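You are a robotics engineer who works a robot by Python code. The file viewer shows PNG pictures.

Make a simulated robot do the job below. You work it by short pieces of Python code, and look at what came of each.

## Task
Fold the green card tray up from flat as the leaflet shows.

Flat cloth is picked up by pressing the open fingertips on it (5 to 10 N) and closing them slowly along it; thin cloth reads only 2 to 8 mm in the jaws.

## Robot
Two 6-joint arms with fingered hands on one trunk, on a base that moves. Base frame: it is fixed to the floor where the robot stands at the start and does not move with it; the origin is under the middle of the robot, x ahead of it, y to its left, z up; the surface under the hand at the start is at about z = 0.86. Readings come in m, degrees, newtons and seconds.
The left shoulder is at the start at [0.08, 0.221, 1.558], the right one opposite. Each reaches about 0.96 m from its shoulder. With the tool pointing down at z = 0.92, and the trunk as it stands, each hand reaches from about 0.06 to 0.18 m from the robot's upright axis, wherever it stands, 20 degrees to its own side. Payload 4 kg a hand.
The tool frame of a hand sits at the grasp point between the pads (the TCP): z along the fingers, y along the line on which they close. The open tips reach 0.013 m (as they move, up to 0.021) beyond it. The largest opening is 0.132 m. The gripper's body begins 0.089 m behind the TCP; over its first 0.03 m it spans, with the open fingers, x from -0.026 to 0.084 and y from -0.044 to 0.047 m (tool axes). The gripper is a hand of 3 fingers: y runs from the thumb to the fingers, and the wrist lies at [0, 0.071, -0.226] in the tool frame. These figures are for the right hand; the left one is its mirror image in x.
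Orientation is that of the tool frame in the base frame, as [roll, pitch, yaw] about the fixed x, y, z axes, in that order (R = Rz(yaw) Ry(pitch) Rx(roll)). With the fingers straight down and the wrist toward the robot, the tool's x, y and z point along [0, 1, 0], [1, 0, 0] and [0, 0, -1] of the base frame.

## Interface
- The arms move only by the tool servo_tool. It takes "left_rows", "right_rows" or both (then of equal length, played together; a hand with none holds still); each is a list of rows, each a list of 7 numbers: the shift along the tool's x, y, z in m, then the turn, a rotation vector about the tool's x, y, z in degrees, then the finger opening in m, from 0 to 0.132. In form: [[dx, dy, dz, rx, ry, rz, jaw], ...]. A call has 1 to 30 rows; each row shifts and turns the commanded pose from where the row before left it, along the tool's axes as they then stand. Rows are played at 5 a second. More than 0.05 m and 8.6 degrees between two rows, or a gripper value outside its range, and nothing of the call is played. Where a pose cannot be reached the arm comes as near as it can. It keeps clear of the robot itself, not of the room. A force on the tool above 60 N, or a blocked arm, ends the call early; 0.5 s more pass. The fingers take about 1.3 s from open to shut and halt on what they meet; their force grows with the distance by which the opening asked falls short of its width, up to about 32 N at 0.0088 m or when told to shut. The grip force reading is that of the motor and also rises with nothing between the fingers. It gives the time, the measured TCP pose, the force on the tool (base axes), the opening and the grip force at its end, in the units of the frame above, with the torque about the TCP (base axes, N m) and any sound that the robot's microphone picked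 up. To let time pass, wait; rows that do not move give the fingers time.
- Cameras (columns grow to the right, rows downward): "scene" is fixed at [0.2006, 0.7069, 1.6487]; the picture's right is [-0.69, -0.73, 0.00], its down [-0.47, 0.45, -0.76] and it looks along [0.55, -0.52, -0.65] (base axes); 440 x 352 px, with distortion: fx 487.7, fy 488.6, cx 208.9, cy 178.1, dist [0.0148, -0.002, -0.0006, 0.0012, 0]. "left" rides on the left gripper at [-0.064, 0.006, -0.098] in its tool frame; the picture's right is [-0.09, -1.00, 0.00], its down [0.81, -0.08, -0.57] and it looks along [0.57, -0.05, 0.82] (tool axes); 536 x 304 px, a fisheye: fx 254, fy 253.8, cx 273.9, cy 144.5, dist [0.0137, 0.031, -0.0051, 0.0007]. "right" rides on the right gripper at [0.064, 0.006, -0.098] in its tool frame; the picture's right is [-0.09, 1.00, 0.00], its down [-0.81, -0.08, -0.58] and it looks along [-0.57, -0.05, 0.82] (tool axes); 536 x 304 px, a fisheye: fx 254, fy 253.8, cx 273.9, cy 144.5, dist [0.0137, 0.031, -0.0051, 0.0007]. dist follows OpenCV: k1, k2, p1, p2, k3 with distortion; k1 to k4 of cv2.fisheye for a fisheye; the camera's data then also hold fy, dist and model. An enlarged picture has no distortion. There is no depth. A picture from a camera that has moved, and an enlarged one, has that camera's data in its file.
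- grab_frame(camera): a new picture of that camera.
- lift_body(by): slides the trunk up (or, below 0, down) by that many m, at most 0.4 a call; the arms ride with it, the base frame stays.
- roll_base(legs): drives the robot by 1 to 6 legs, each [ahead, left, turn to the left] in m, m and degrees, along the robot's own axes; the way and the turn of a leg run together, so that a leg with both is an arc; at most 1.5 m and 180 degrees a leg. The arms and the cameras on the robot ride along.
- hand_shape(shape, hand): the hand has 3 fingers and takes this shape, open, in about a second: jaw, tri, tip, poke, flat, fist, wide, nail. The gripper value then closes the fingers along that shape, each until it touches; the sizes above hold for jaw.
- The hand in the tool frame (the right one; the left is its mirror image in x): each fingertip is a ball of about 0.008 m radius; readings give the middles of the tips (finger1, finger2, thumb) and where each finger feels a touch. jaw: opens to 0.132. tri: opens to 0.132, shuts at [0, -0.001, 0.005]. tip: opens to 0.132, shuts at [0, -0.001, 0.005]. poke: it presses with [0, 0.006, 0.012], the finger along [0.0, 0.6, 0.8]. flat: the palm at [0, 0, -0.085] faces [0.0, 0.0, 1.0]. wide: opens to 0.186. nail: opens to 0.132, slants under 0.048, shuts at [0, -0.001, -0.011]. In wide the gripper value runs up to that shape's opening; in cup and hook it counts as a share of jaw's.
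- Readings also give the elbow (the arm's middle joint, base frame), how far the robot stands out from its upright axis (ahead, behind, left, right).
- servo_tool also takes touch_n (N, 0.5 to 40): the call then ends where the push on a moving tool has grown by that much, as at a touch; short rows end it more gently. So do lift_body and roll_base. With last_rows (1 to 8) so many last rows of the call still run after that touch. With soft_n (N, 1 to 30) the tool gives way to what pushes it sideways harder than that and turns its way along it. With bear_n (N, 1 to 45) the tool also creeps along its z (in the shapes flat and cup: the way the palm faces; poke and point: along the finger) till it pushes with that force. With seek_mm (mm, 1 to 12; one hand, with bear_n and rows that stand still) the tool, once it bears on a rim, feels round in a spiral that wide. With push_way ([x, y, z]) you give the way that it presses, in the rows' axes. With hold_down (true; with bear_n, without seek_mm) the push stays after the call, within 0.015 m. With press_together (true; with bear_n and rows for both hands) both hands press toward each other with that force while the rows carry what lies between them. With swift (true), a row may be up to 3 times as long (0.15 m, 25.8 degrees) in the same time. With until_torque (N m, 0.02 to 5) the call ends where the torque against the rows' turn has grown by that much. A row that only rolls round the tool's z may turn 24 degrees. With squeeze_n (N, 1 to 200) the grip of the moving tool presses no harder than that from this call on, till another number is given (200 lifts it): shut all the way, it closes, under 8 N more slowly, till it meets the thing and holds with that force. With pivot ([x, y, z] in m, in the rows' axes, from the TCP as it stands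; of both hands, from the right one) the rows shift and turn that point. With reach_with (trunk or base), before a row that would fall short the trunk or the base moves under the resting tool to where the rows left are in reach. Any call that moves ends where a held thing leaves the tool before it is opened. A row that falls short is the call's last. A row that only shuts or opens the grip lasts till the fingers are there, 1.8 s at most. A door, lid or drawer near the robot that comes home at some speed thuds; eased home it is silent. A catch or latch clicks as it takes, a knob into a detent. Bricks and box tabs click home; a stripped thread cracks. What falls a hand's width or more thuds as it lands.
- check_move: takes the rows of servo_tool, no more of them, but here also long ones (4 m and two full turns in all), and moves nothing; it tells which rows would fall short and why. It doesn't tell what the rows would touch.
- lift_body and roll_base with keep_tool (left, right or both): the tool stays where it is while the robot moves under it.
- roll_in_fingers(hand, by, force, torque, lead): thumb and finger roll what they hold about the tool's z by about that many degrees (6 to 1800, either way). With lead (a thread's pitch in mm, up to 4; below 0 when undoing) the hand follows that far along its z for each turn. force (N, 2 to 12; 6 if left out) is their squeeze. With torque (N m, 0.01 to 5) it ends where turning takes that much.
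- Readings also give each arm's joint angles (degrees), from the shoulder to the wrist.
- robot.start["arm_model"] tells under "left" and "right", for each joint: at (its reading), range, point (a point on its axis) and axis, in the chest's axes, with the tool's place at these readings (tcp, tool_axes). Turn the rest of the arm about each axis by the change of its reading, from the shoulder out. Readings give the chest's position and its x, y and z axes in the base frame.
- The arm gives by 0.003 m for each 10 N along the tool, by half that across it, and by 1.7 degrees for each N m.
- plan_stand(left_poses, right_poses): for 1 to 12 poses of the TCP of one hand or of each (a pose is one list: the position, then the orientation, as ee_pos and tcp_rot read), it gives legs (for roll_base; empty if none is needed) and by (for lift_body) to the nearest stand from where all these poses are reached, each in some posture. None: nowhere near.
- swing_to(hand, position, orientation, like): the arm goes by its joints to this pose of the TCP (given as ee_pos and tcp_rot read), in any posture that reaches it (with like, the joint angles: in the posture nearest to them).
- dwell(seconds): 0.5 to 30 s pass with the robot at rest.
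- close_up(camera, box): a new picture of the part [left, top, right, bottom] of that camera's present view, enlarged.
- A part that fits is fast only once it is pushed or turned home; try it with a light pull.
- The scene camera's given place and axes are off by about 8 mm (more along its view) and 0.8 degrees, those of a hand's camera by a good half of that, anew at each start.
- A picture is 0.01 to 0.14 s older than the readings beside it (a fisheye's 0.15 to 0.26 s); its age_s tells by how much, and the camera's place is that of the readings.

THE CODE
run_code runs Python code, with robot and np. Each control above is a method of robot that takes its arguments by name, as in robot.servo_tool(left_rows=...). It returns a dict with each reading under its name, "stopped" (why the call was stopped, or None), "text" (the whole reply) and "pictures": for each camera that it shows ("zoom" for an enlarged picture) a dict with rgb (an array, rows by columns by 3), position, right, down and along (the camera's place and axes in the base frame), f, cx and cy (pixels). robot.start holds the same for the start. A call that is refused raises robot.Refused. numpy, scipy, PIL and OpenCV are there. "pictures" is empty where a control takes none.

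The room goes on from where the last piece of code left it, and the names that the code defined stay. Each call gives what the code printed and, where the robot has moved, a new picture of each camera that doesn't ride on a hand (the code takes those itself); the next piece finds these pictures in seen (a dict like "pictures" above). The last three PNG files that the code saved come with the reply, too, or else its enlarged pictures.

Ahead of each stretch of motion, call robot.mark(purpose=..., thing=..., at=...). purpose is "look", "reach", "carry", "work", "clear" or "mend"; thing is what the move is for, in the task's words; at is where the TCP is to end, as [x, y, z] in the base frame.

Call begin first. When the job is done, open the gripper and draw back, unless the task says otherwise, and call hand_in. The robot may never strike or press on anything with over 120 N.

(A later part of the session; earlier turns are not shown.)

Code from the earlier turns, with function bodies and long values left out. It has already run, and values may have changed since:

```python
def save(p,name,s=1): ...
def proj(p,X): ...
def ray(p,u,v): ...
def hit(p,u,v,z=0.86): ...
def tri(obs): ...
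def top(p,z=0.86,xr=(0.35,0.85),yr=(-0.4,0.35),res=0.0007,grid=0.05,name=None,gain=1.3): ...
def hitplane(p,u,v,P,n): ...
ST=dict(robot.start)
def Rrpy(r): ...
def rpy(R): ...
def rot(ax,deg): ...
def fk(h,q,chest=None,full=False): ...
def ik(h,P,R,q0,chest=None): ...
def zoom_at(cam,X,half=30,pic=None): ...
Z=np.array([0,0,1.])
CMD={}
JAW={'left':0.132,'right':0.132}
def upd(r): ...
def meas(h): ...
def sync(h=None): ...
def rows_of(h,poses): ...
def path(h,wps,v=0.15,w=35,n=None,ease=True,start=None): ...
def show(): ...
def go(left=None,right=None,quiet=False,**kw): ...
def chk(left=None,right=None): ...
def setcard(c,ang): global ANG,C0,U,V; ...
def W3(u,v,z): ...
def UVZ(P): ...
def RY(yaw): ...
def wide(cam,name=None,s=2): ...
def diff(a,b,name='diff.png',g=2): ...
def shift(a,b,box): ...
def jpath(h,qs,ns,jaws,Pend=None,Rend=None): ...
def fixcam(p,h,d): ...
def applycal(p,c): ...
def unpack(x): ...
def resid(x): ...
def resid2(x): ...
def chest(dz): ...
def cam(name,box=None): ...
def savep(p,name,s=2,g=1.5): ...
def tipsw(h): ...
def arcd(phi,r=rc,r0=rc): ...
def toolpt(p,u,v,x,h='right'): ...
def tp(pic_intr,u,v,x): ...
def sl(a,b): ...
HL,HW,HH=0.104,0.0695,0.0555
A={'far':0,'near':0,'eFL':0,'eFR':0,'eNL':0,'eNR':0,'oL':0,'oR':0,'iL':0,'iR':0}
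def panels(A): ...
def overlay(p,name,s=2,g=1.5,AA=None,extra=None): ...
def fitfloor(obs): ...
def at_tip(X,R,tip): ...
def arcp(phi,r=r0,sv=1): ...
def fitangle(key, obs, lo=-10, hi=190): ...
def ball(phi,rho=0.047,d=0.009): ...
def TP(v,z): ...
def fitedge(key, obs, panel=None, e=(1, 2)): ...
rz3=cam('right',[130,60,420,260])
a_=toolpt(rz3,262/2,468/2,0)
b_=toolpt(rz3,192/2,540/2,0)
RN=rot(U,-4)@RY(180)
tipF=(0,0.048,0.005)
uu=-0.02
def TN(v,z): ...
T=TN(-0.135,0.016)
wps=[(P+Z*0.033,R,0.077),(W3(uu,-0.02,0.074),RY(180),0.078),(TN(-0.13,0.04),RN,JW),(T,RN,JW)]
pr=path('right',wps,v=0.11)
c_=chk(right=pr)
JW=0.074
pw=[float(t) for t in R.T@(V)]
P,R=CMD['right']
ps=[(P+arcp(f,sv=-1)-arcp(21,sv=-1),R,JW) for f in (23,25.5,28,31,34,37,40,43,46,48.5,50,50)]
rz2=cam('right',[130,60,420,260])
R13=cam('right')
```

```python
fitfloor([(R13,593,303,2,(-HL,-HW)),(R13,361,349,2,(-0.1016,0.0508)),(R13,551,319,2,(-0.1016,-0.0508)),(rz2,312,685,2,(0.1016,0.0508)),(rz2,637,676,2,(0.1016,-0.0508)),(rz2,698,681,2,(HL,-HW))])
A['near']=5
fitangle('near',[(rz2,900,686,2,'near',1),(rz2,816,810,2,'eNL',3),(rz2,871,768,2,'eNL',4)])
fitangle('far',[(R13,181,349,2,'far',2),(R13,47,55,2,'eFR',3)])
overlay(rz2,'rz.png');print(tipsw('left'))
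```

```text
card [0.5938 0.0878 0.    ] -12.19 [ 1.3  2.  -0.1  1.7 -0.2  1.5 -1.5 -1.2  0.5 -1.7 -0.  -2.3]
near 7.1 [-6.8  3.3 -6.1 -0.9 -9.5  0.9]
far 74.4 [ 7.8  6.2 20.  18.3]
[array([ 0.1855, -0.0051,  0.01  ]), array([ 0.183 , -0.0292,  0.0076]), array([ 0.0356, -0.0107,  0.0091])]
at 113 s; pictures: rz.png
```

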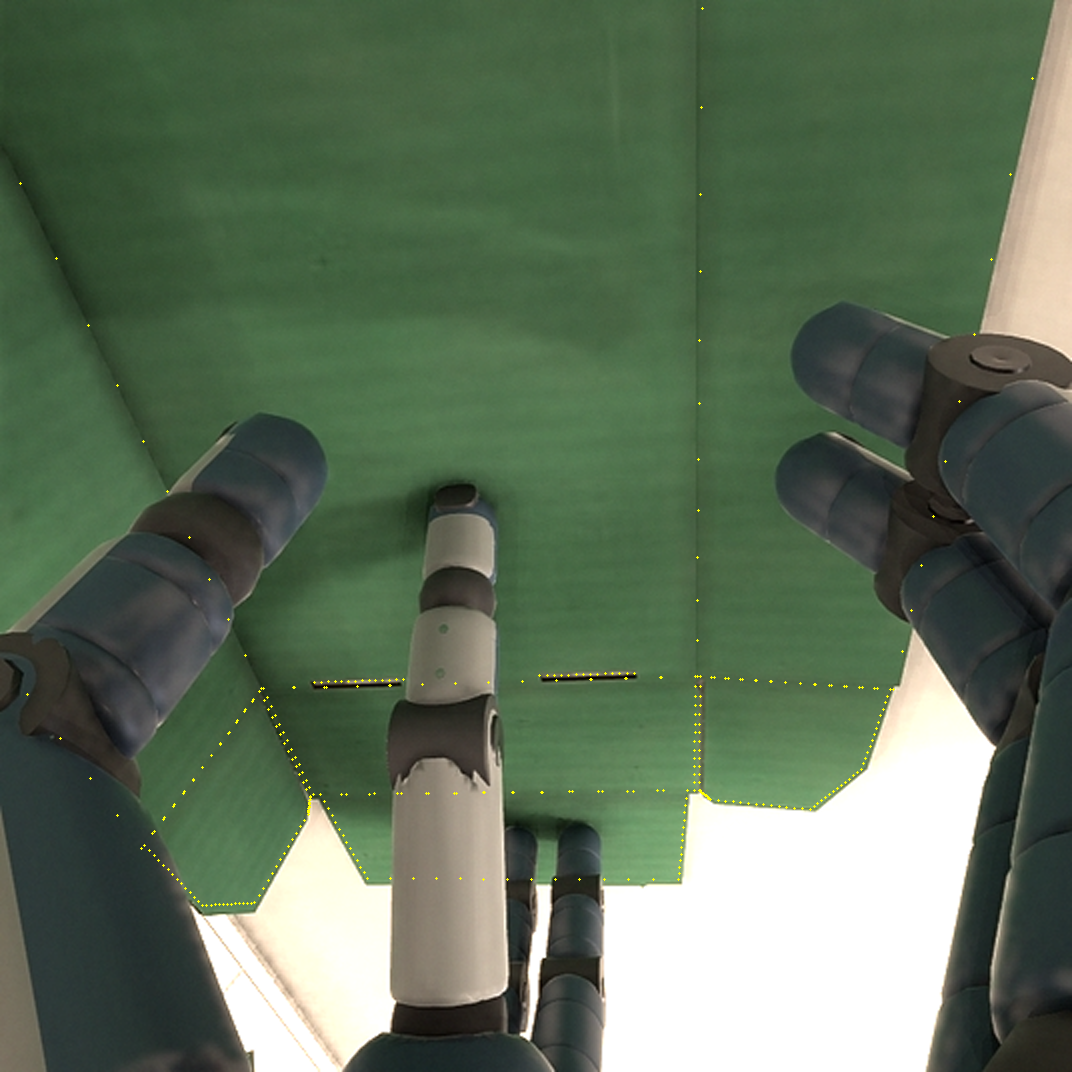

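```python
sync('right');RN=rot(U,-4)@RY(180);uu=-0.02
def TN(v,z,j): return (at_tip(W3(uu,v,z),RN,(0,j/2+0.008,0.005 if j>0.072 else 0.0035)),RN,j)
robot.mark(purpose='mend',thing='near long wall of the green card tray',at=list(TN(-0.138,0.008,0.1)[0]))
r=go(right=path('right',[TN(-0.128,0.04,0.09),TN(-0.139,0.013,0.1)],n=6),quiet=True)
P,R=CMD['right']
r=go(right=[(P-Z*0.002,R,0.1)]*4,bear_n=4,push_way=[float(t) for t in R.T@(-Z)]);t=tipsw('right');print(t)
robot.mark(purpose='work',thing='near long wall of the green card tray',at=list(TN(-0.039,0.039,0.07)[0]))
P,R=CMD['right'];b0=(t[0]+t[1])/2
def rel(v,z,j): return (P+V*(v-b0[1])+Z*(z-b0[2])+R@np.array([0,(0.1-j)/2,0]),R,j)
z0=b0[2]
wp=[(0.134,z0,.1),(0.131,z0,.1),(0.1285,z0,.1),(0.128,z0+0.001,.1),(0.1275,0.012,.1),(0.1265,0.017,.1),(0.1248,0.022,.1),(0.1215,0.028,.1),(0.116,0.034,.096),(0.109,0.039,.09),(0.103,0.041,.084),(0.103,0.041,.084)]
r=go(right=[rel(-v,z,j) for v,z,j in wp]);print(tipsw('right'))
A['near']=60
rz2=cam('right',[130,60,420,260]);overlay(rz2,'rz.png');
```

```text
left [0.6033 0.1985 0.8733] [179.5   0.6 170.3] F [1.3, 1.2, 29.4] M [-0.85, 0.15, 0.19] w 0.1307 g 0.1 q [4.9, 24.7, 0.0, 68.8, 39.1, -101.6, 80.5] err [ 3.  -0.2  0.3]
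right [0.5094 0.0858 0.8772] [-176.1    0.  -102.1] F [0.2, 1.1, 3.0] M [0.03, 0.2, 0.0] w 0.1 g 0.1 q [-43.1, 14.5, 0.0, 83.8, -36.4, -73.3, -122.0] err [0. 0. 0.]
t 116.2 stopped None {'left_mean force': [0.78, 1.11, 29.34], 'left_still pressing with': 30, 'left_touch': [[-0.0112, 0.0743, 0.0106], [0.0131, 0.0767, 0.0105], [0.0, -0.0765, 0.0096]], 'right_mean force': [0.41, -0.12, 4.08], 'right_touch': [[0.0109, 0.0622, 0.0143], None, None], "right joints allow a turn about the tool's z of": [80.0, -40.0]} chest [0.0001, -0.0004, 1.4401]
[array([-0.0319, -0.1392,  0.0081]), array([-0.008 , -0.1392,  0.0084]), array([-0.0198, -0.0218,  0.017 ])]
left [0.6033 0.1984 0.8736] [179.5   0.7 170.2] F [1.2, 0.2, 30.1] M [-0.81, 0.12, 0.18] w 0.1317 g 0.1 q [4.9, 24.6, 0.0, 69.1, 39.1, -101.6, 80.5] err [ 3.  -0.3  0.6]
right [0.5363 0.079  0.9092] [-1.760e+02 -1.000e-01 -1.022e+02] F [0.7, -0.4, -0.5] M [0.0, 0.0, -0.03] w 0.0838 g 0.0 q [-40.5, 17.3, 0.0, 85.0, -34.9, -75.0, -126.5] err [-0.7 -0.8 -0.2]
t 119.1 stopped None {'left_still pressing with': 30, 'left_touch': [[-0.0109, 0.074, 0.012], [0.0132, 0.0759, 0.0108], [-0.0001, -0.075, 0.01]], "right joints allow a turn about the tool's z of": [70.0, -40.0]} chest [0.0003, -0.0003, 1.4402]
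[array([-0.0331, -0.1028,  0.0411]), array([-0.009 , -0.1026,  0.0402]), array([-0.0204, -0.0041,  0.0493])]
at 119 s; pictures: scene, rz.png
```

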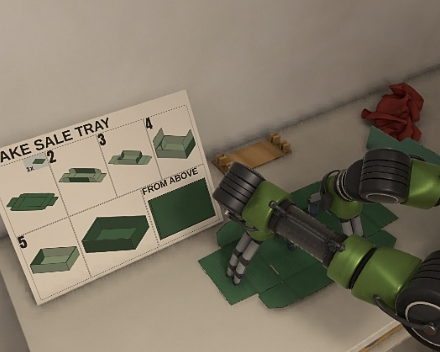

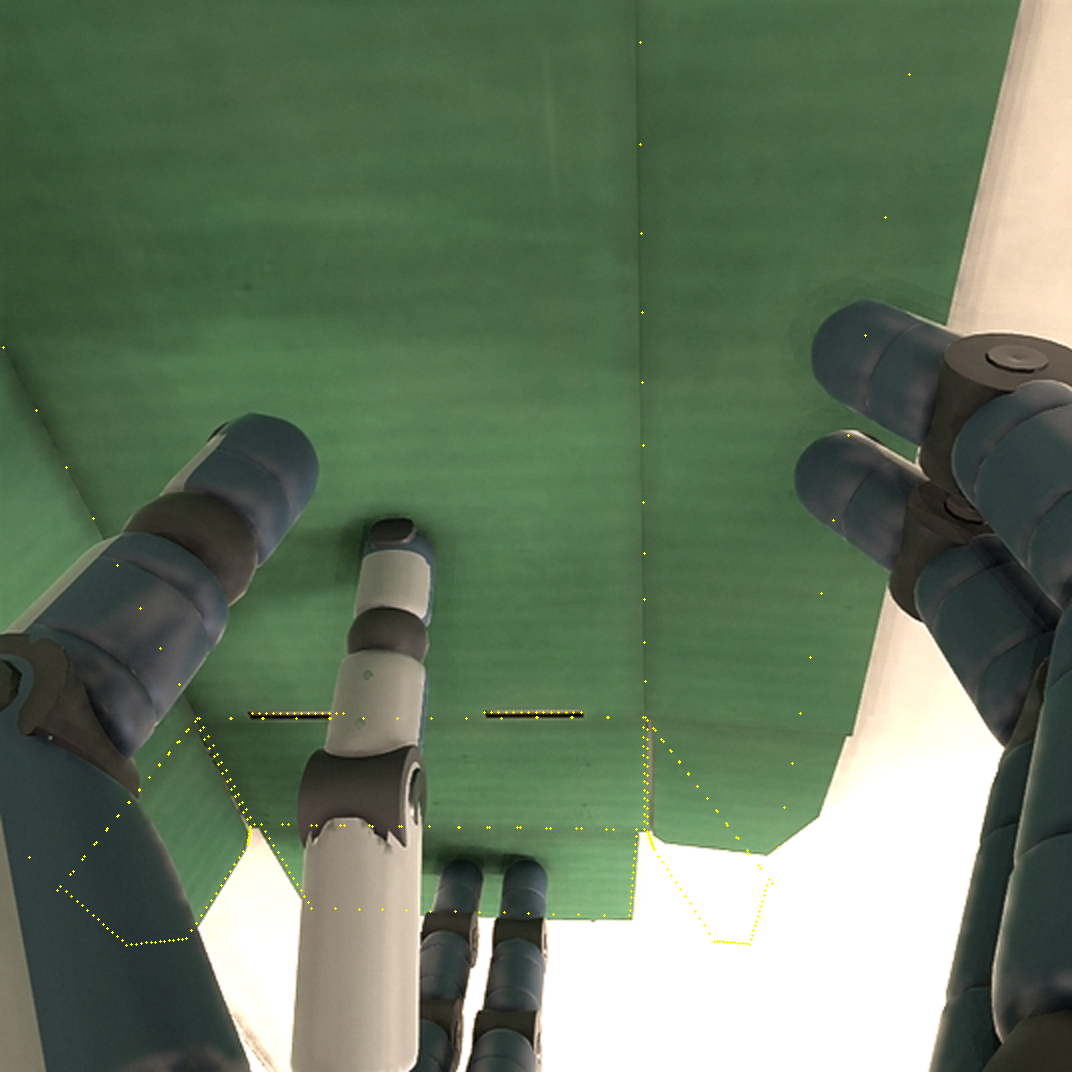

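```python
R13=cam('right')
z1=cam('right',[290,160,400,270])
A['near']=8
overlay(z1,'a.png');overlay(R13,'r.png')
sz=cam('scene',[245,270,305,318]);overlay(sz,'sz.png',2.5)
```

```text
at 119 s; pictures: a.png, r.png, sz.png
```

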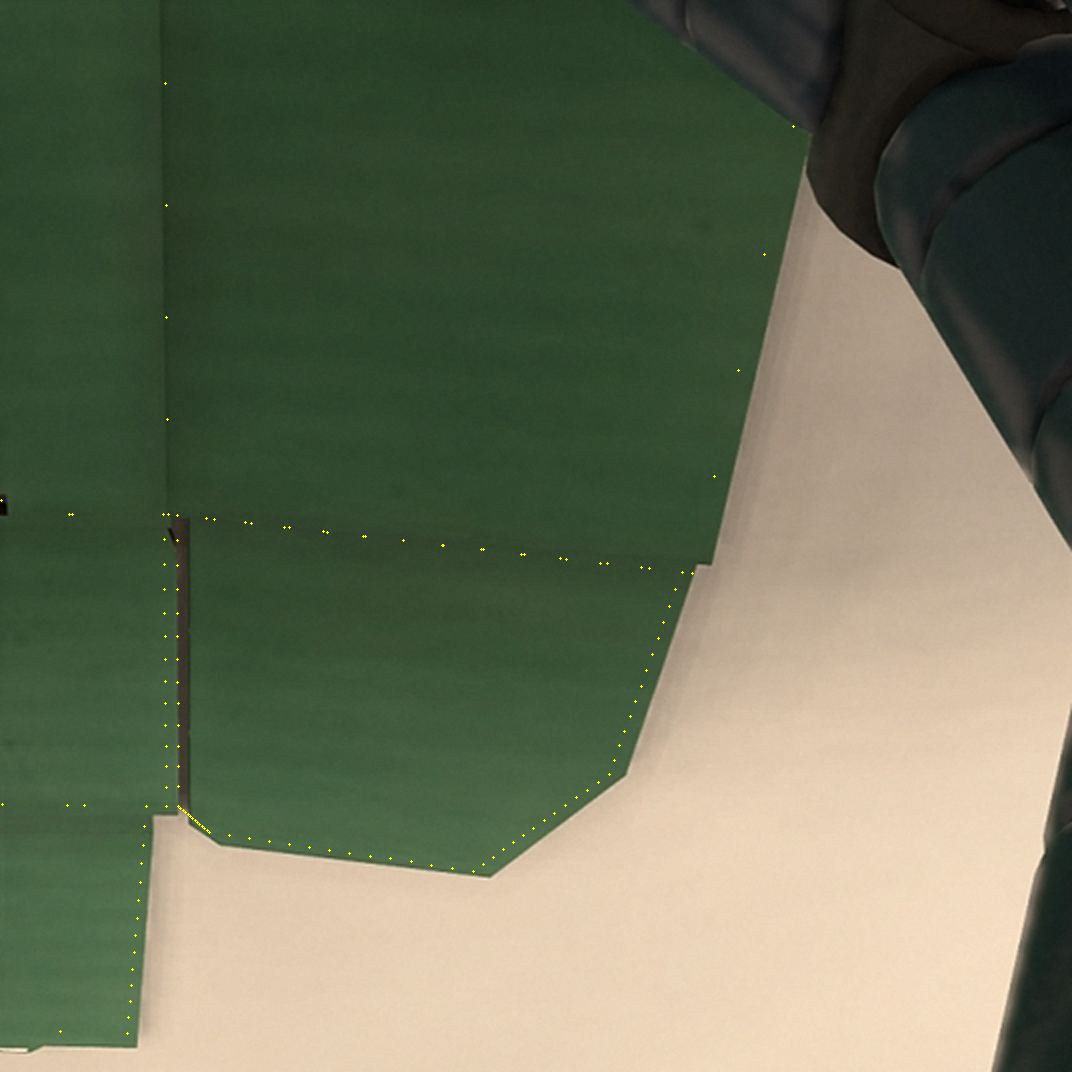

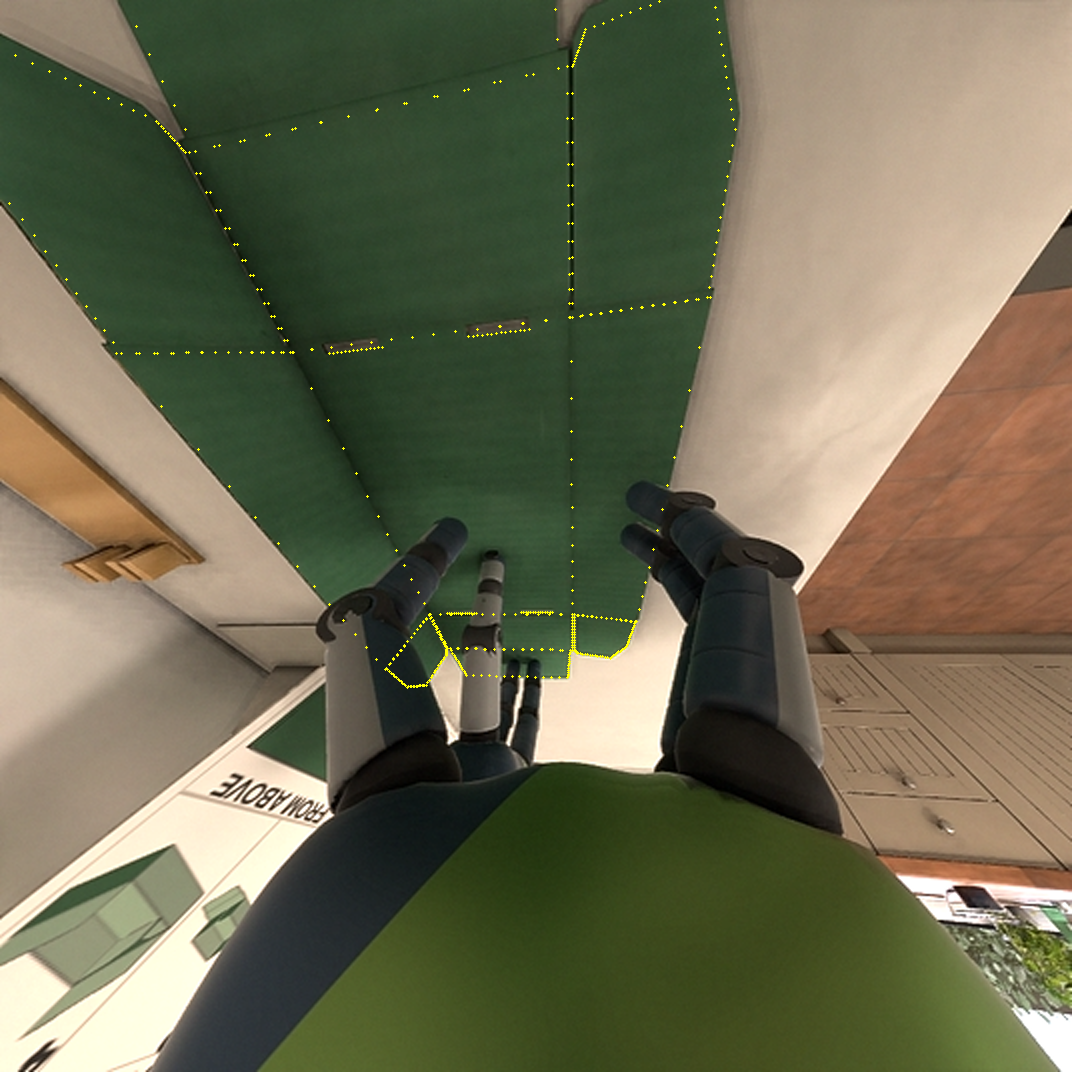

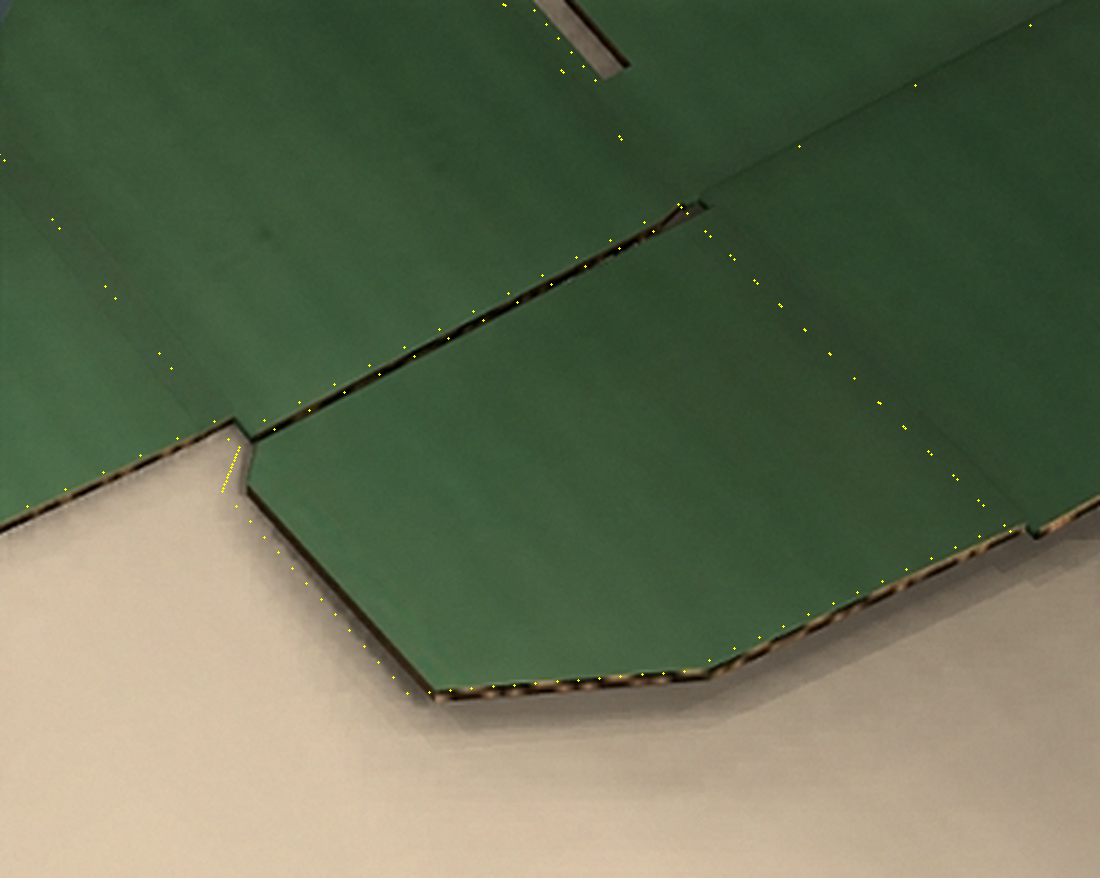

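```python
sync('right')
robot.mark(purpose='mend',thing='near long wall of the green card tray',at=list(TN(-0.136,0.008,0.11)[0]))
r=go(right=path('right',[TN(-0.128,0.036,0.10),TN(-0.138,0.012,0.11)],n=5),quiet=True)
P,R=CMD['right']
r=go(right=[(P-Z*0.002,R,0.11)]*3+[(P+V*0.002,R,0.11),(P+V*0.004,R,0.11)],bear_n=5,push_way=[float(t) for t in R.T@(-Z)]);print(tipsw('right'))
robot.mark(purpose='work',thing='near long wall of the green card tray',at=list(TN(-0.039,0.039,0.07)[0]))
P,R=CMD['right']
def radial(phi,sv): return -(sv*V*np.cos(np.radians(phi))+Z*np.sin(np.radians(phi)))
r=go(right=[(P,R,0.11)]*5,bear_n=8,push_way=[float(t) for t in R.T@radial(0,-1)]);print(tipsw('right'))
A['near']=7
rz2=cam('right',[290,60,480,260]);overlay(rz2,'rz.png');
```

```text
left [0.6033 0.1981 0.8735] [179.4   0.6 170.2] F [1.5, 0.7, 29.8] M [-0.77, 0.21, 0.19] w 0.131 g 0.2 q [4.8, 24.7, 0.0, 68.9, 39.0, -101.6, 80.5] err [ 3.  -0.6  0.5]
right [0.5196 0.0836 0.8769] [-1.763e+02 -1.000e-01 -1.020e+02] F [-0.8, -0.6, 1.5] M [0.03, 0.19, -0.02] w 0.1095 g 0.1 q [-42.1, 15.6, 0.0, 82.1, -36.1, -72.4, -122.6] err [0. 0. 0.]
t 122.3 stopped None {'left_still pressing with': 30, 'left_touch': [[-0.0112, 0.0738, 0.0104], [0.0127, 0.0752, 0.0111], [0.0005, -0.0758, 0.0097]], 'right_touch': [[0.0111, 0.0692, 0.013], [-0.0129, 0.0656, 0.0121], None], "right joints allow a turn about the tool's z of": [80.0, -40.0]} chest [0.0, -0.0006, 1.4402]
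[array([-0.032 , -0.1346,  0.0073]), array([-0.0089, -0.134 ,  0.0077]), array([-0.0189, -0.0077,  0.0166])]
left [0.6033 0.1983 0.8736] [179.5   0.7 170.2] F [2.5, 0.2, 28.5] M [-0.85, 0.16, 0.18] w 0.1321 g 0.1 q [4.9, 24.7, 0.0, 68.8, 39.1, -101.5, 80.4] err [ 3.  -0.4  0.6]
right [0.5245 0.0817 0.877 ] [-176.4    0.  -102.1] F [-6.2, 1.6, 3.1] M [0.05, 0.24, -0.01] w 0.1105 g 0.0 q [-41.6, 16.0, 0.0, 81.5, -35.8, -72.0, -122.9] err [0. 0. 0.]
t 123.9 stopped None {'left_mean force': [1.66, 0.32, 29.0], 'left_still pressing with': 30, 'left_touch': [[-0.0107, 0.0735, 0.0125], [0.0121, 0.0743, 0.0108], [0.0003, -0.075, 0.01]], 'right_mean force': [-3.22, 0.87, 2.87], 'right_touch': [[0.0108, 0.0589, 0.0062], [-0.0116, 0.0644, 0.0083], None], "right joints allow a turn about the tool's z of": [80.0, -40.0]} chest [-0.0011, -0.0006, 1.4398]
[array([-0.0336, -0.1312,  0.0091]), array([-0.0088, -0.1314,  0.0086]), array([-0.0199, -0.0026,  0.0166])]
at 124 s; pictures: scene, rz.png
```

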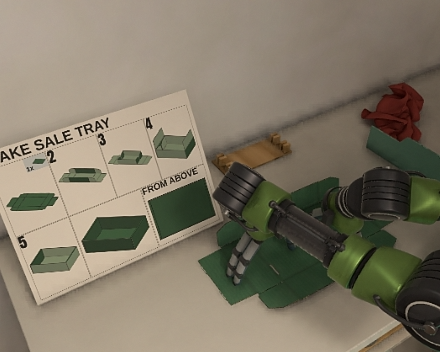

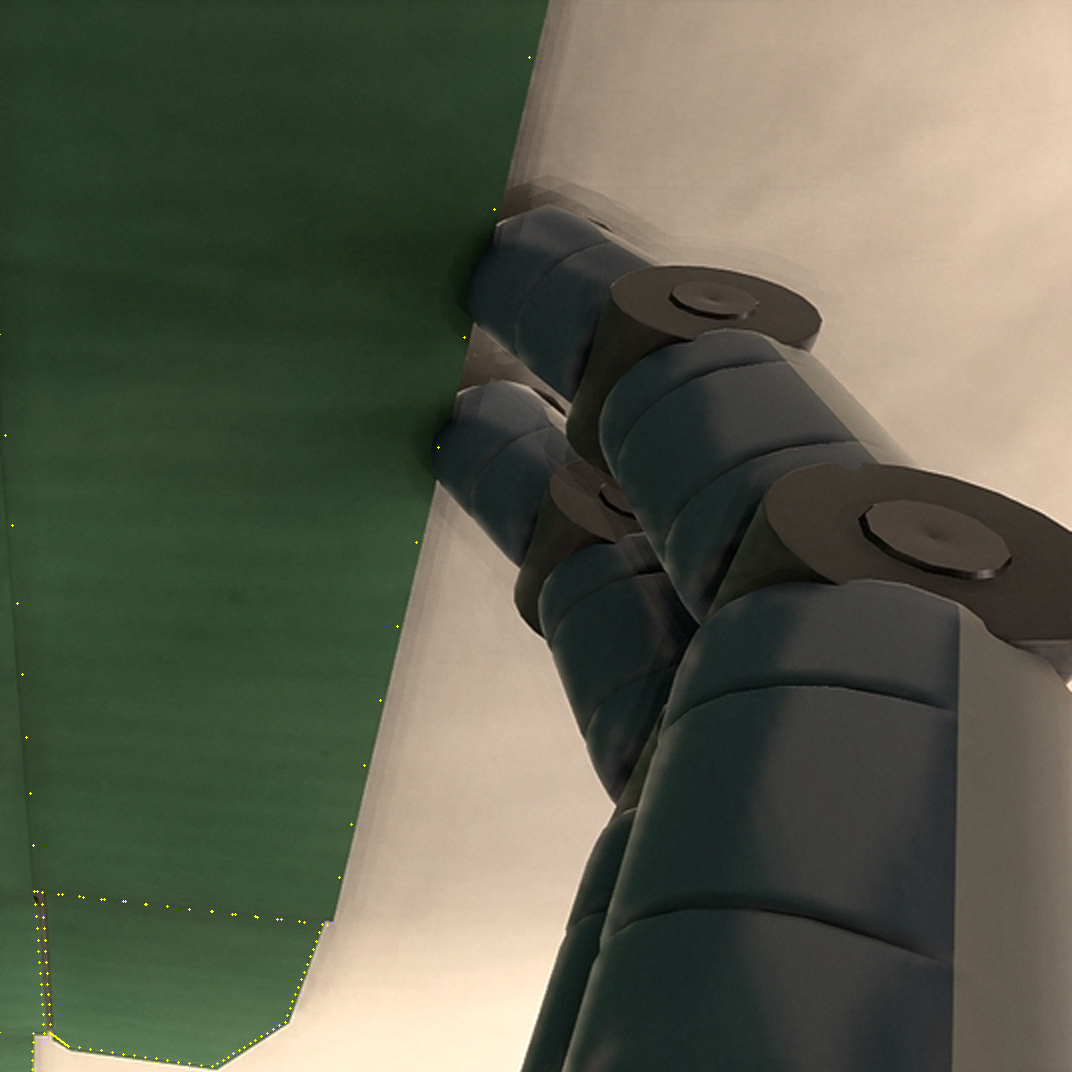

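```python
P,R=CMD['right']
ps=[(P+arcp(f,sv=-1)-arcp(7,sv=-1),R,0.11) for f in (7,8.5,11,14,17,20,23,26,29,31,31)]
r=go(right=ps,bear_n=9,push_way=[float(t) for t in R.T@radial(18,-1)]);print(tipsw('right'),ST['right_fingertips'])
A['near']=30
rz2=cam('right',[290,60,480,260]);overlay(rz2,'rz.png');
```

```text
left [0.6035 0.1973 0.8724] [179.3   0.6 170.3] F [2.2, -1.1, 29.0] M [-0.72, 0.13, 0.32] w 0.1311 g 0.1 q [4.8, 24.8, 0.0, 68.6, 38.9, -101.2, 80.6] err [ 3.2 -1.4 -0.6]
right [0.5289 0.0806 0.8982] [-1.765e+02 -1.000e-01 -1.021e+02] F [-11.1, 1.6, 2.8] M [0.03, 0.24, 0.02] w 0.1104 g 0.1 q [-41.0, 16.8, 0.0, 84.0, -34.8, -74.4, -125.5] err [0. 0. 0.]
t 126.7 stopped None {'left_still pressing with': 30, 'left_touch': [[-0.0115, 0.0742, 0.0117], [0.0121, 0.0748, 0.0115], [0.0007, -0.0754, 0.0094]], 'right_touch': [[0.0111, 0.0567, 0.0093], [-0.0124, 0.0571, 0.0088], None], "right joints allow a turn about the tool's z of": [70.0, -40.0]} chest [-0.0024, -0.0006, 1.441]
[array([-0.0329, -0.1231,  0.0286]), array([-0.0088, -0.1237,  0.0294]), array([-0.02  ,  0.002 ,  0.0377])] [[0.0121, 0.0617, 0.0059], [-0.012, 0.0622, 0.005], [-0.0006, -0.0637, 0.0044]]
at 127 s; pictures: scene, rz.png
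```

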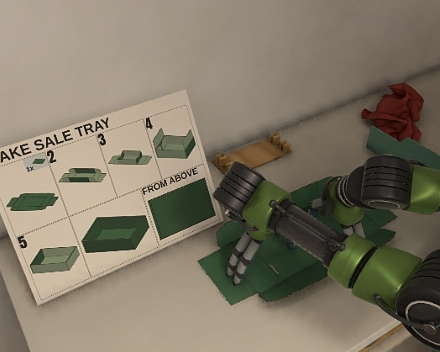

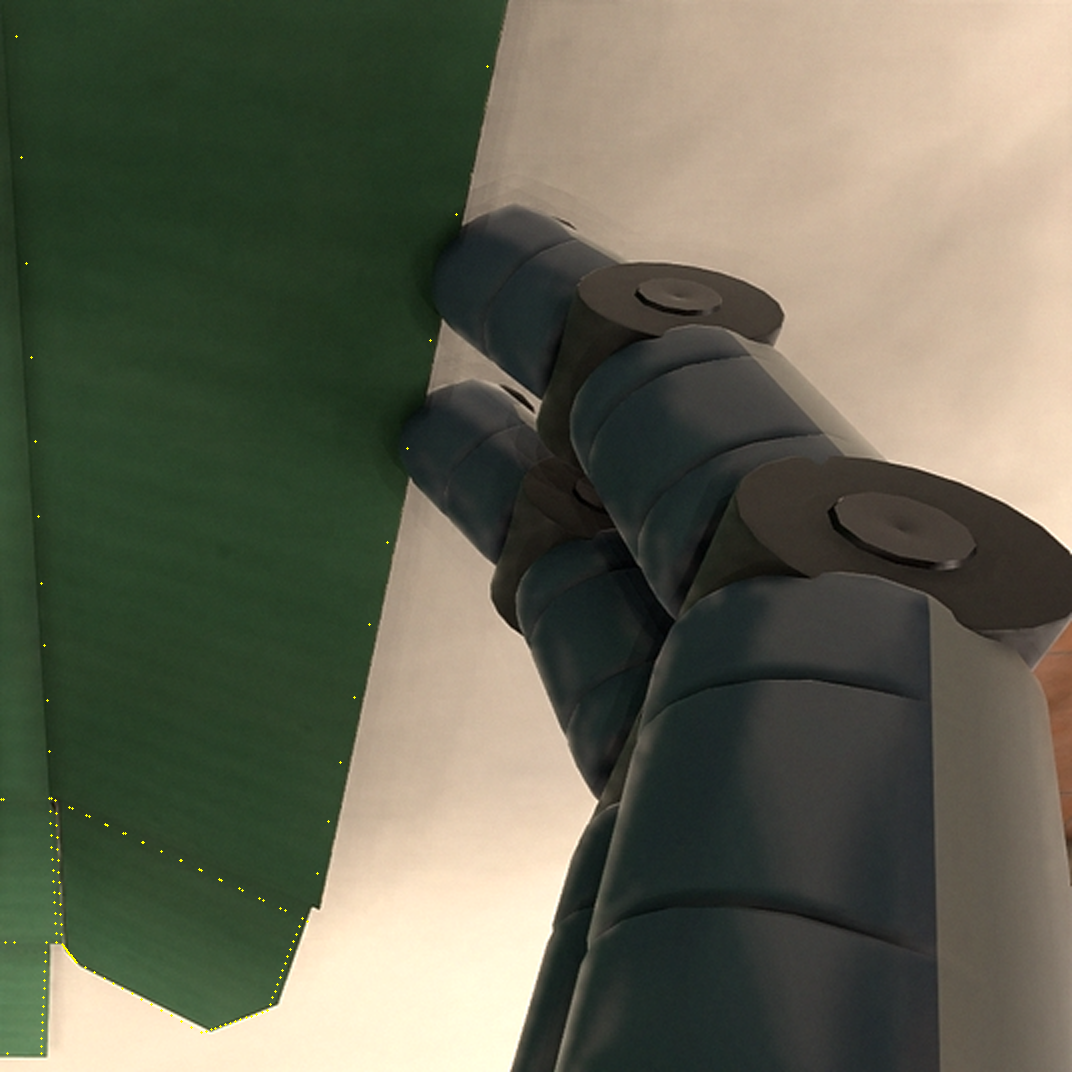

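```python
P,R=CMD['right']
ps=[(P+arcp(f,r=0.058,sv=-1)-arcp(29,r=0.058,sv=-1),R,0.11) for f in (32,37,42,47,52,56,58)]
r=go(right=ps,bear_n=10,push_way=[float(t) for t in R.T@radial(42,-1)]);print(tipsw('right'),ST['right_fingertips'])
A['near']=58
rz2=cam('right',[290,60,480,260]);overlay(rz2,'rz.png');
```

```text
left [0.6036 0.1977 0.8723] [179.6   0.7 170.3] F [1.7, -0.3, 31.0] M [-0.81, 0.14, 0.28] w 0.1316 g 0.1 q [4.9, 24.6, 0.0, 68.9, 39.2, -101.4, 80.5] err [ 3.3 -1.  -0.7]
right [0.5543 0.0758 0.9179] [-1.759e+02 -1.000e-01 -1.021e+02] F [-0.1, -0.2, -0.3] M [0.0, -0.05, 0.0] w 0.1104 g 0.2 q [-39.1, 19.2, 0.0, 83.8, -34.2, -74.8, -128.2] err [0. 0. 0.]
t 128.7 stopped None {'left_still pressing with': 30, 'left_touch': [[-0.0109, 0.075, 0.0117], [0.0132, 0.0761, 0.0109], [-0.0003, -0.0762, 0.01]], 'right_touch': [[0.0109, 0.0534, 0.0009], [-0.0121, 0.0533, 0.0011], None], "right joints allow a turn about the tool's z of": [70.0, -30.0]} chest [-0.0004, 0.001, 1.4405]
[array([-0.0329, -0.096 ,  0.0482]), array([-0.0084, -0.0964,  0.0481]), array([-0.0193,  0.0278,  0.0581])] [[0.0128, 0.0605, 0.0054], [-0.0117, 0.0609, 0.0054], [-0.0006, -0.0637, 0.0044]]
at 129 s; pictures: scene, rz.png
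```

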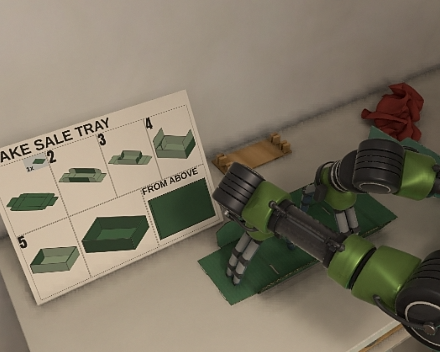

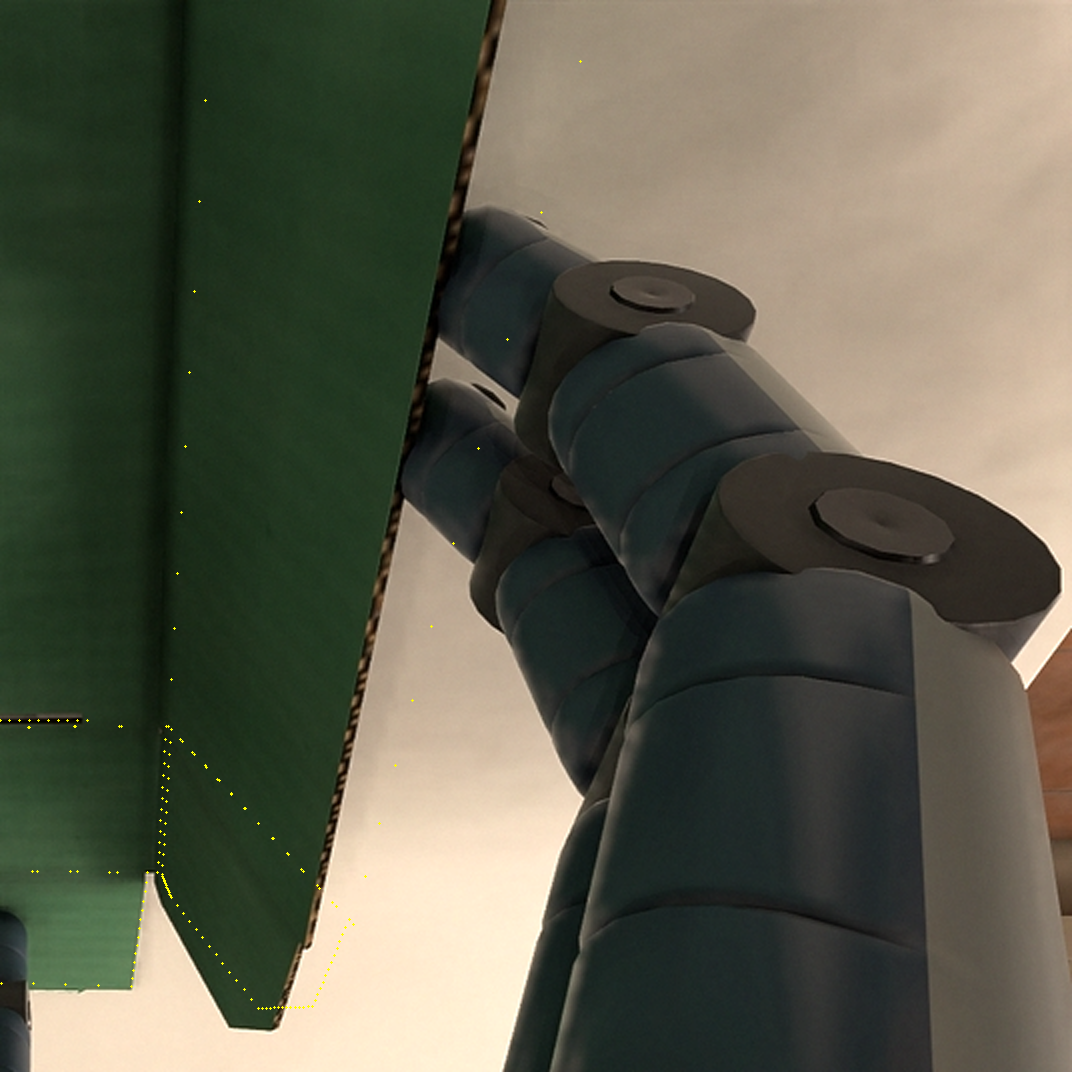

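```python
sync('right')
def NB(f,j): v,z=ball(f);return TN(-v,z,j)
r=go(right=[NB(f,j) for f,j in ((76,.104),(86,.092),(98,.08),(111,.072),(123,.07),(133,.07),(141,.07),(145,.07),(146,.07),(146,.07),(146,.07))]);print(tipsw('right'))
A['near']=143
rz2=cam('right',[130,60,420,260]);overlay(rz2,'rz0.png')
robot.mark(purpose='clear',thing='near long wall of the green card tray',at=list(NB(68,.07)[0]))
r=go(right=[NB(f,.07) for f in (140,126,108,90,76,68)]);print(tipsw('right'))
A['near']=76
rz3=cam('right',[130,60,420,260]);overlay(rz3,'rz.png')
R13=cam('right');overlay(R13,'r.png');
```

```text
left [0.6035 0.1977 0.8724] [179.5   0.9 170.4] F [2.9, 1.2, 30.7] M [-0.88, 0.12, 0.26] w 0.1313 g 0.1 q [4.9, 24.6, 0.0, 69.0, 39.1, -101.4, 80.5] err [ 3.2 -1.  -0.6]
right [0.5951 0.0661 0.9046] [-1.760e+02 -1.000e-01 -1.022e+02] F [-2.6, 1.1, 1.2] M [0.02, 0.07, -0.03] w 0.0703 g 0.1 q [-35.3, 23.5, 0.0, 75.0, -33.1, -69.1, -128.9] err [-1.4 -0.6  2.6]
t 132.0 stopped None {'left_mean force': [2.3, -0.46, 30.76], 'left_still pressing with': 30, 'left_touch': [[-0.0109, 0.0733, 0.0126], [0.0119, 0.075, 0.0113], [0.0006, -0.0753, 0.0107]], 'right_mean force': [-1.77, 0.12, 1.61], 'right_touch': [[0.011, 0.0394, 0.0088], [-0.0123, 0.0412, 0.0101], None], "right joints allow a turn about the tool's z of": [310.0, -30.0]} chest [-0.0007, 0.0011, 1.4406]
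[array([-0.0333, -0.037 ,  0.0379]), array([-0.009 , -0.038 ,  0.0372]), array([-0.0209,  0.0501,  0.0451])]
left [0.6035 0.1975 0.8724] [179.4   0.6 170.3] F [2.2, -0.1, 30.8] M [-0.74, 0.21, 0.25] w 0.1313 g 0.0 q [4.8, 24.7, 0.0, 68.9, 39.0, -101.5, 80.6] err [ 3.2 -1.2 -0.6]
right [0.536  0.0778 0.911 ] [-175.9   -0.2 -102.1] F [-0.5, 0.8, -0.4] M [0.0, -0.04, 0.0] w 0.0702 g 0.1 q [-40.6, 17.2, 0.0, 85.3, -35.0, -75.2, -126.6] err [-1.9 -1.6  2.5]
t 133.8 stopped None {'left_still pressing with': 30, 'left_touch': [[-0.0107, 0.0741, 0.0111], [0.0126, 0.0758, 0.0108], [-0.0005, -0.0766, 0.0098]], "right joints allow a turn about the tool's z of": [70.0, -40.0]} chest [-0.0003, 0.0009, 1.4406]
[array([-0.0342, -0.0962,  0.0443]), array([-0.0101, -0.0955,  0.0445]), array([-0.0219, -0.0102,  0.0516])]
at 134 s; pictures: scene, rz0.png, rz.png, r.png
```

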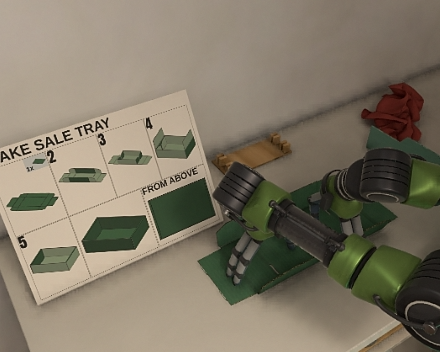

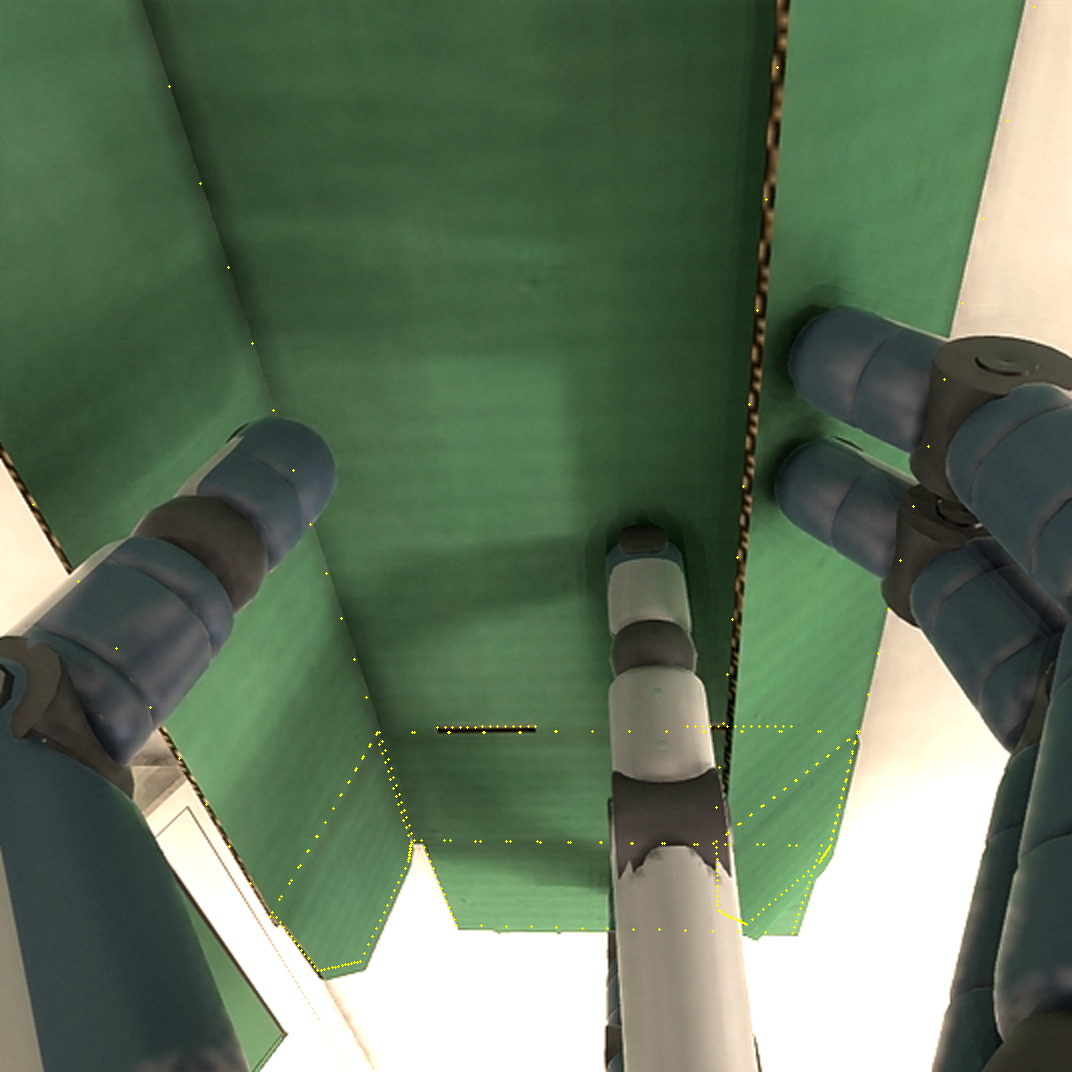

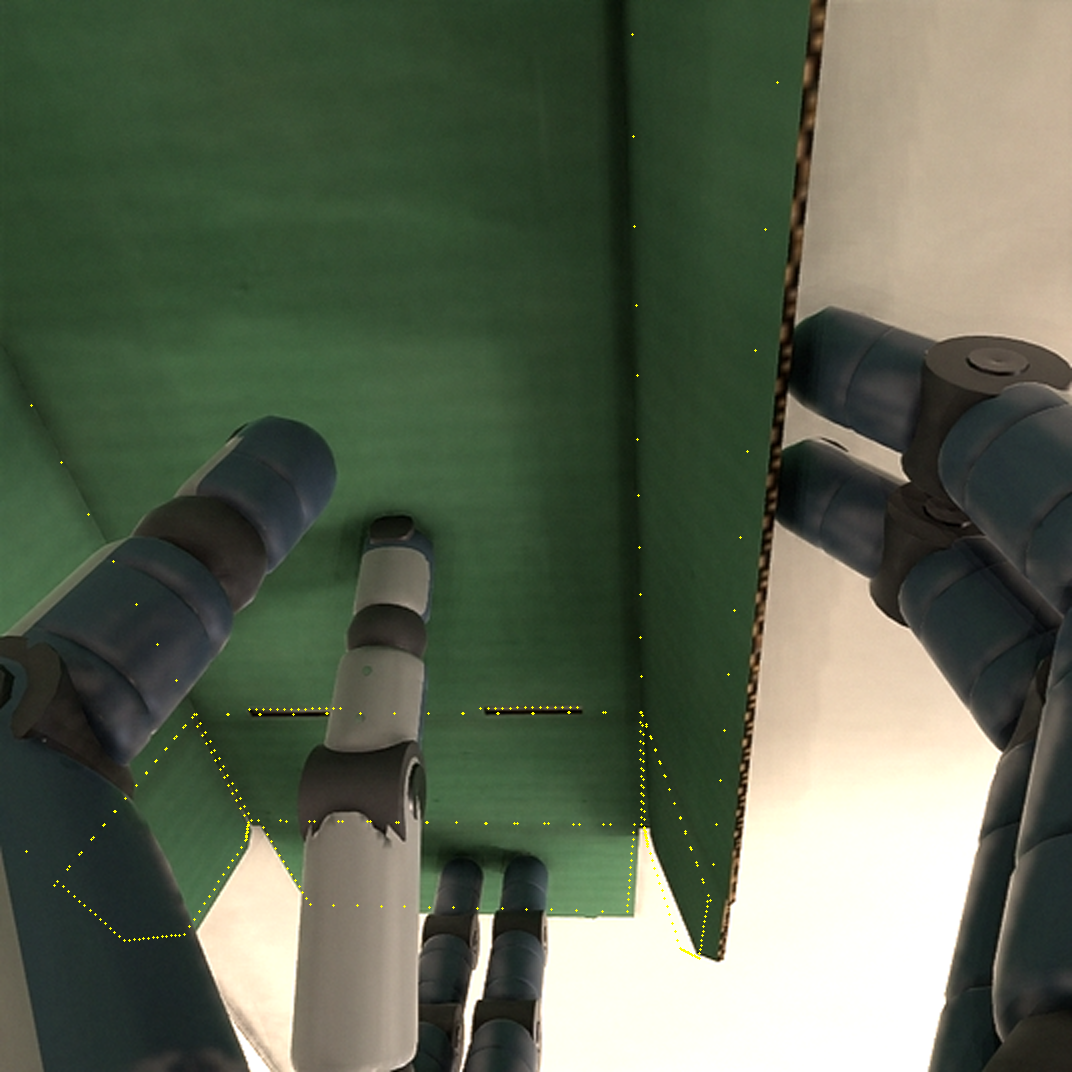

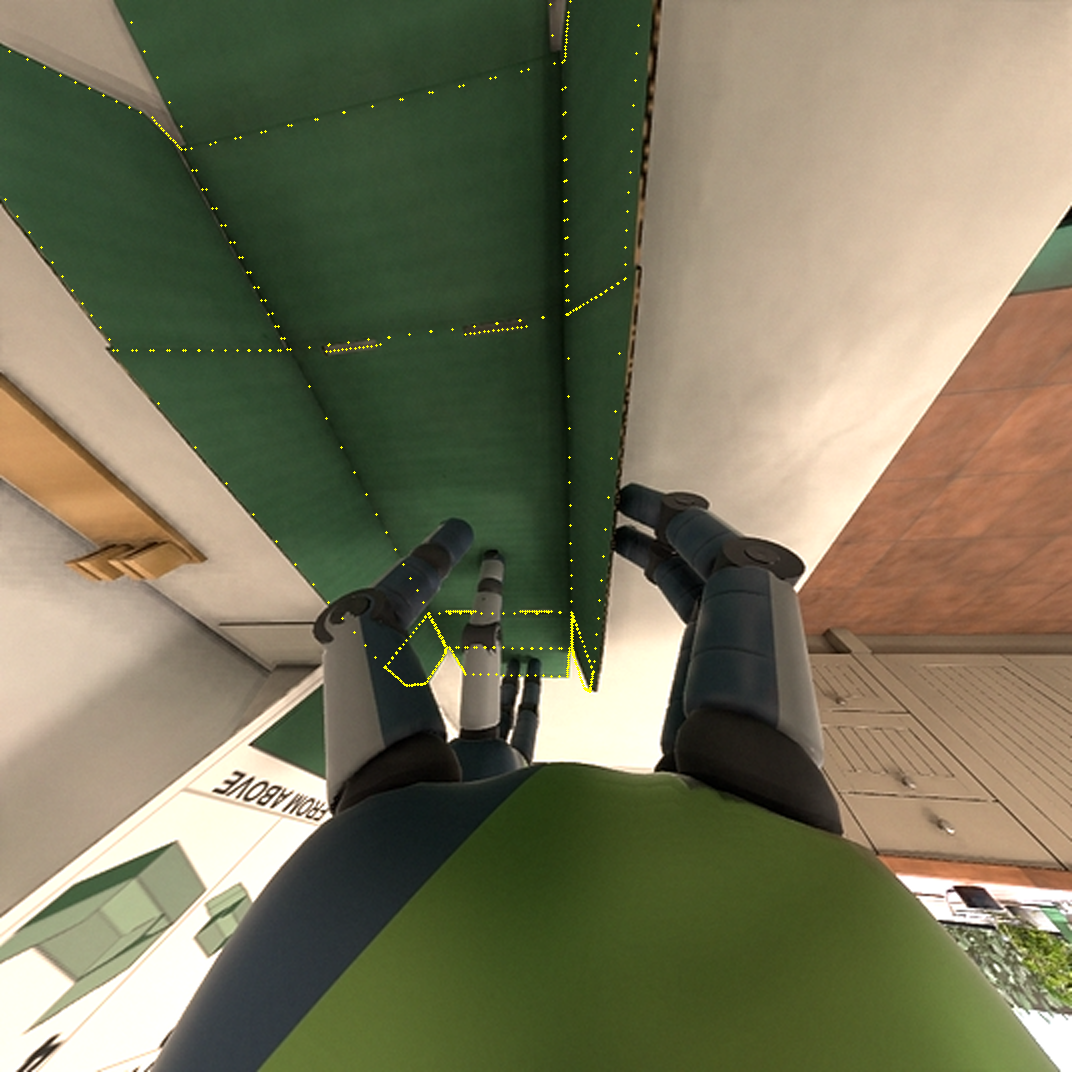

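```python
A['near']=72;fitedge('near',[(rz3,812,2,2),(rz3,772,450,2),(rz3,738,820,2)])
fitangle('far',[(R13,107,348,2,'far',2)])
def tipz(y): return float(np.interp(y,[0,0.075,0.08,0.09,0.101],[0.0045,0.0045,0.002,-0.004,-0.013]))
def earpose(h,u,v,z):
    su=-1 if h=='right' else 1
    lead=-0.012 if h=='right' else 0.012
    y=np.sqrt(v*v-0.006**2);j=2*y-0.017
    R0=RY(180);d=R0@np.array([lead,2*y,0]);ang=np.degrees(np.arctan2(np.cross(d,-V)[2],d@-V))
    R=rot(Z,ang)@R0
    return (W3(su*u,0,z)-R@np.array([lead/2,0,tipz(y)]),R,float(min(j,0.186)))
sync('right');P,R=CMD['right']
E0=earpose('right',0.15,0.1015,0.075)
robot.mark(purpose='reach',thing='right ears of the green card tray',at=list(earpose('right',0.15,0.1015,0.036)[0]))
pr=path('right',[(P+Z*0.032,R,0.07),(W3(-0.08,-0.02,0.088),RY(180),0.09),(E0[0]+Z*0.01,E0[1],0.13)],v=0.12)
c_=chk(right=pr);print(UVZ(E0[0]),rpy(E0[1]))
if 'every row' in c_['text']:
    r=go(right=pr)
    r=robot.hand_shape(shape='wide',hand='right');upd(r);JAW['right']=0.186;print(r['right_fingertips'],r['right_width'],tipsw('right'))
    R14=cam('right');overlay(R14,'r.png');
```

```text
near 71.8 [ 0.7  0.1 -0.8]
far 70.1 [1.4 3.4]
every row is in reach
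right fingertips at the last pose, as now bent (base frame): [[0.517, -0.068, 0.926], [0.522, -0.044, 0.926], [0.605, -0.07, 0.927]]
[-0.15598951  0.00035468  0.062     ] [180.           0.         -98.80371718]
left [0.6035 0.1975 0.8723] [179.5   0.6 170.3] F [2.8, -1.1, 29.2] M [-0.78, 0.19, 0.21] w 0.1316 g 0.0 q [4.9, 24.6, 0.0, 69.0, 39.1, -101.5, 80.5] err [ 3.2 -1.2 -0.7]
right [ 0.5612 -0.0635  0.9306] [-179.9    0.4  -99.1] F [0.8, 0.1, 0.4] M [-0.01, 0.01, 0.0] w 0.1321 g 0.1 q [-22.3, 11.0, 0.0, 98.3, -20.1, -74.6, -149.2] err [ 0.   1.3 -1.4]
t 137.2 stopped None {'left_still pressing with': 30, 'left_touch': [[-0.011, 0.0739, 0.0111], [0.0139, 0.0745, 0.0114], [0.0004, -0.0754, 0.0099]], "right joints allow a turn about the tool's z of": [70.0, -20.0]} chest [0.0015, -0.0018, 1.4407]
[[0.0117, 0.1005, -0.0118], [-0.012, 0.1006, -0.0116], [-0.0007, -0.1023, -0.0136]] 0.1853 [array([-0.1718, -0.0996,  0.0822]), array([-0.1482, -0.101 ,  0.0822]), array([-0.1485,  0.1022,  0.0845])]
at 138 s; pictures: scene, r.png
```

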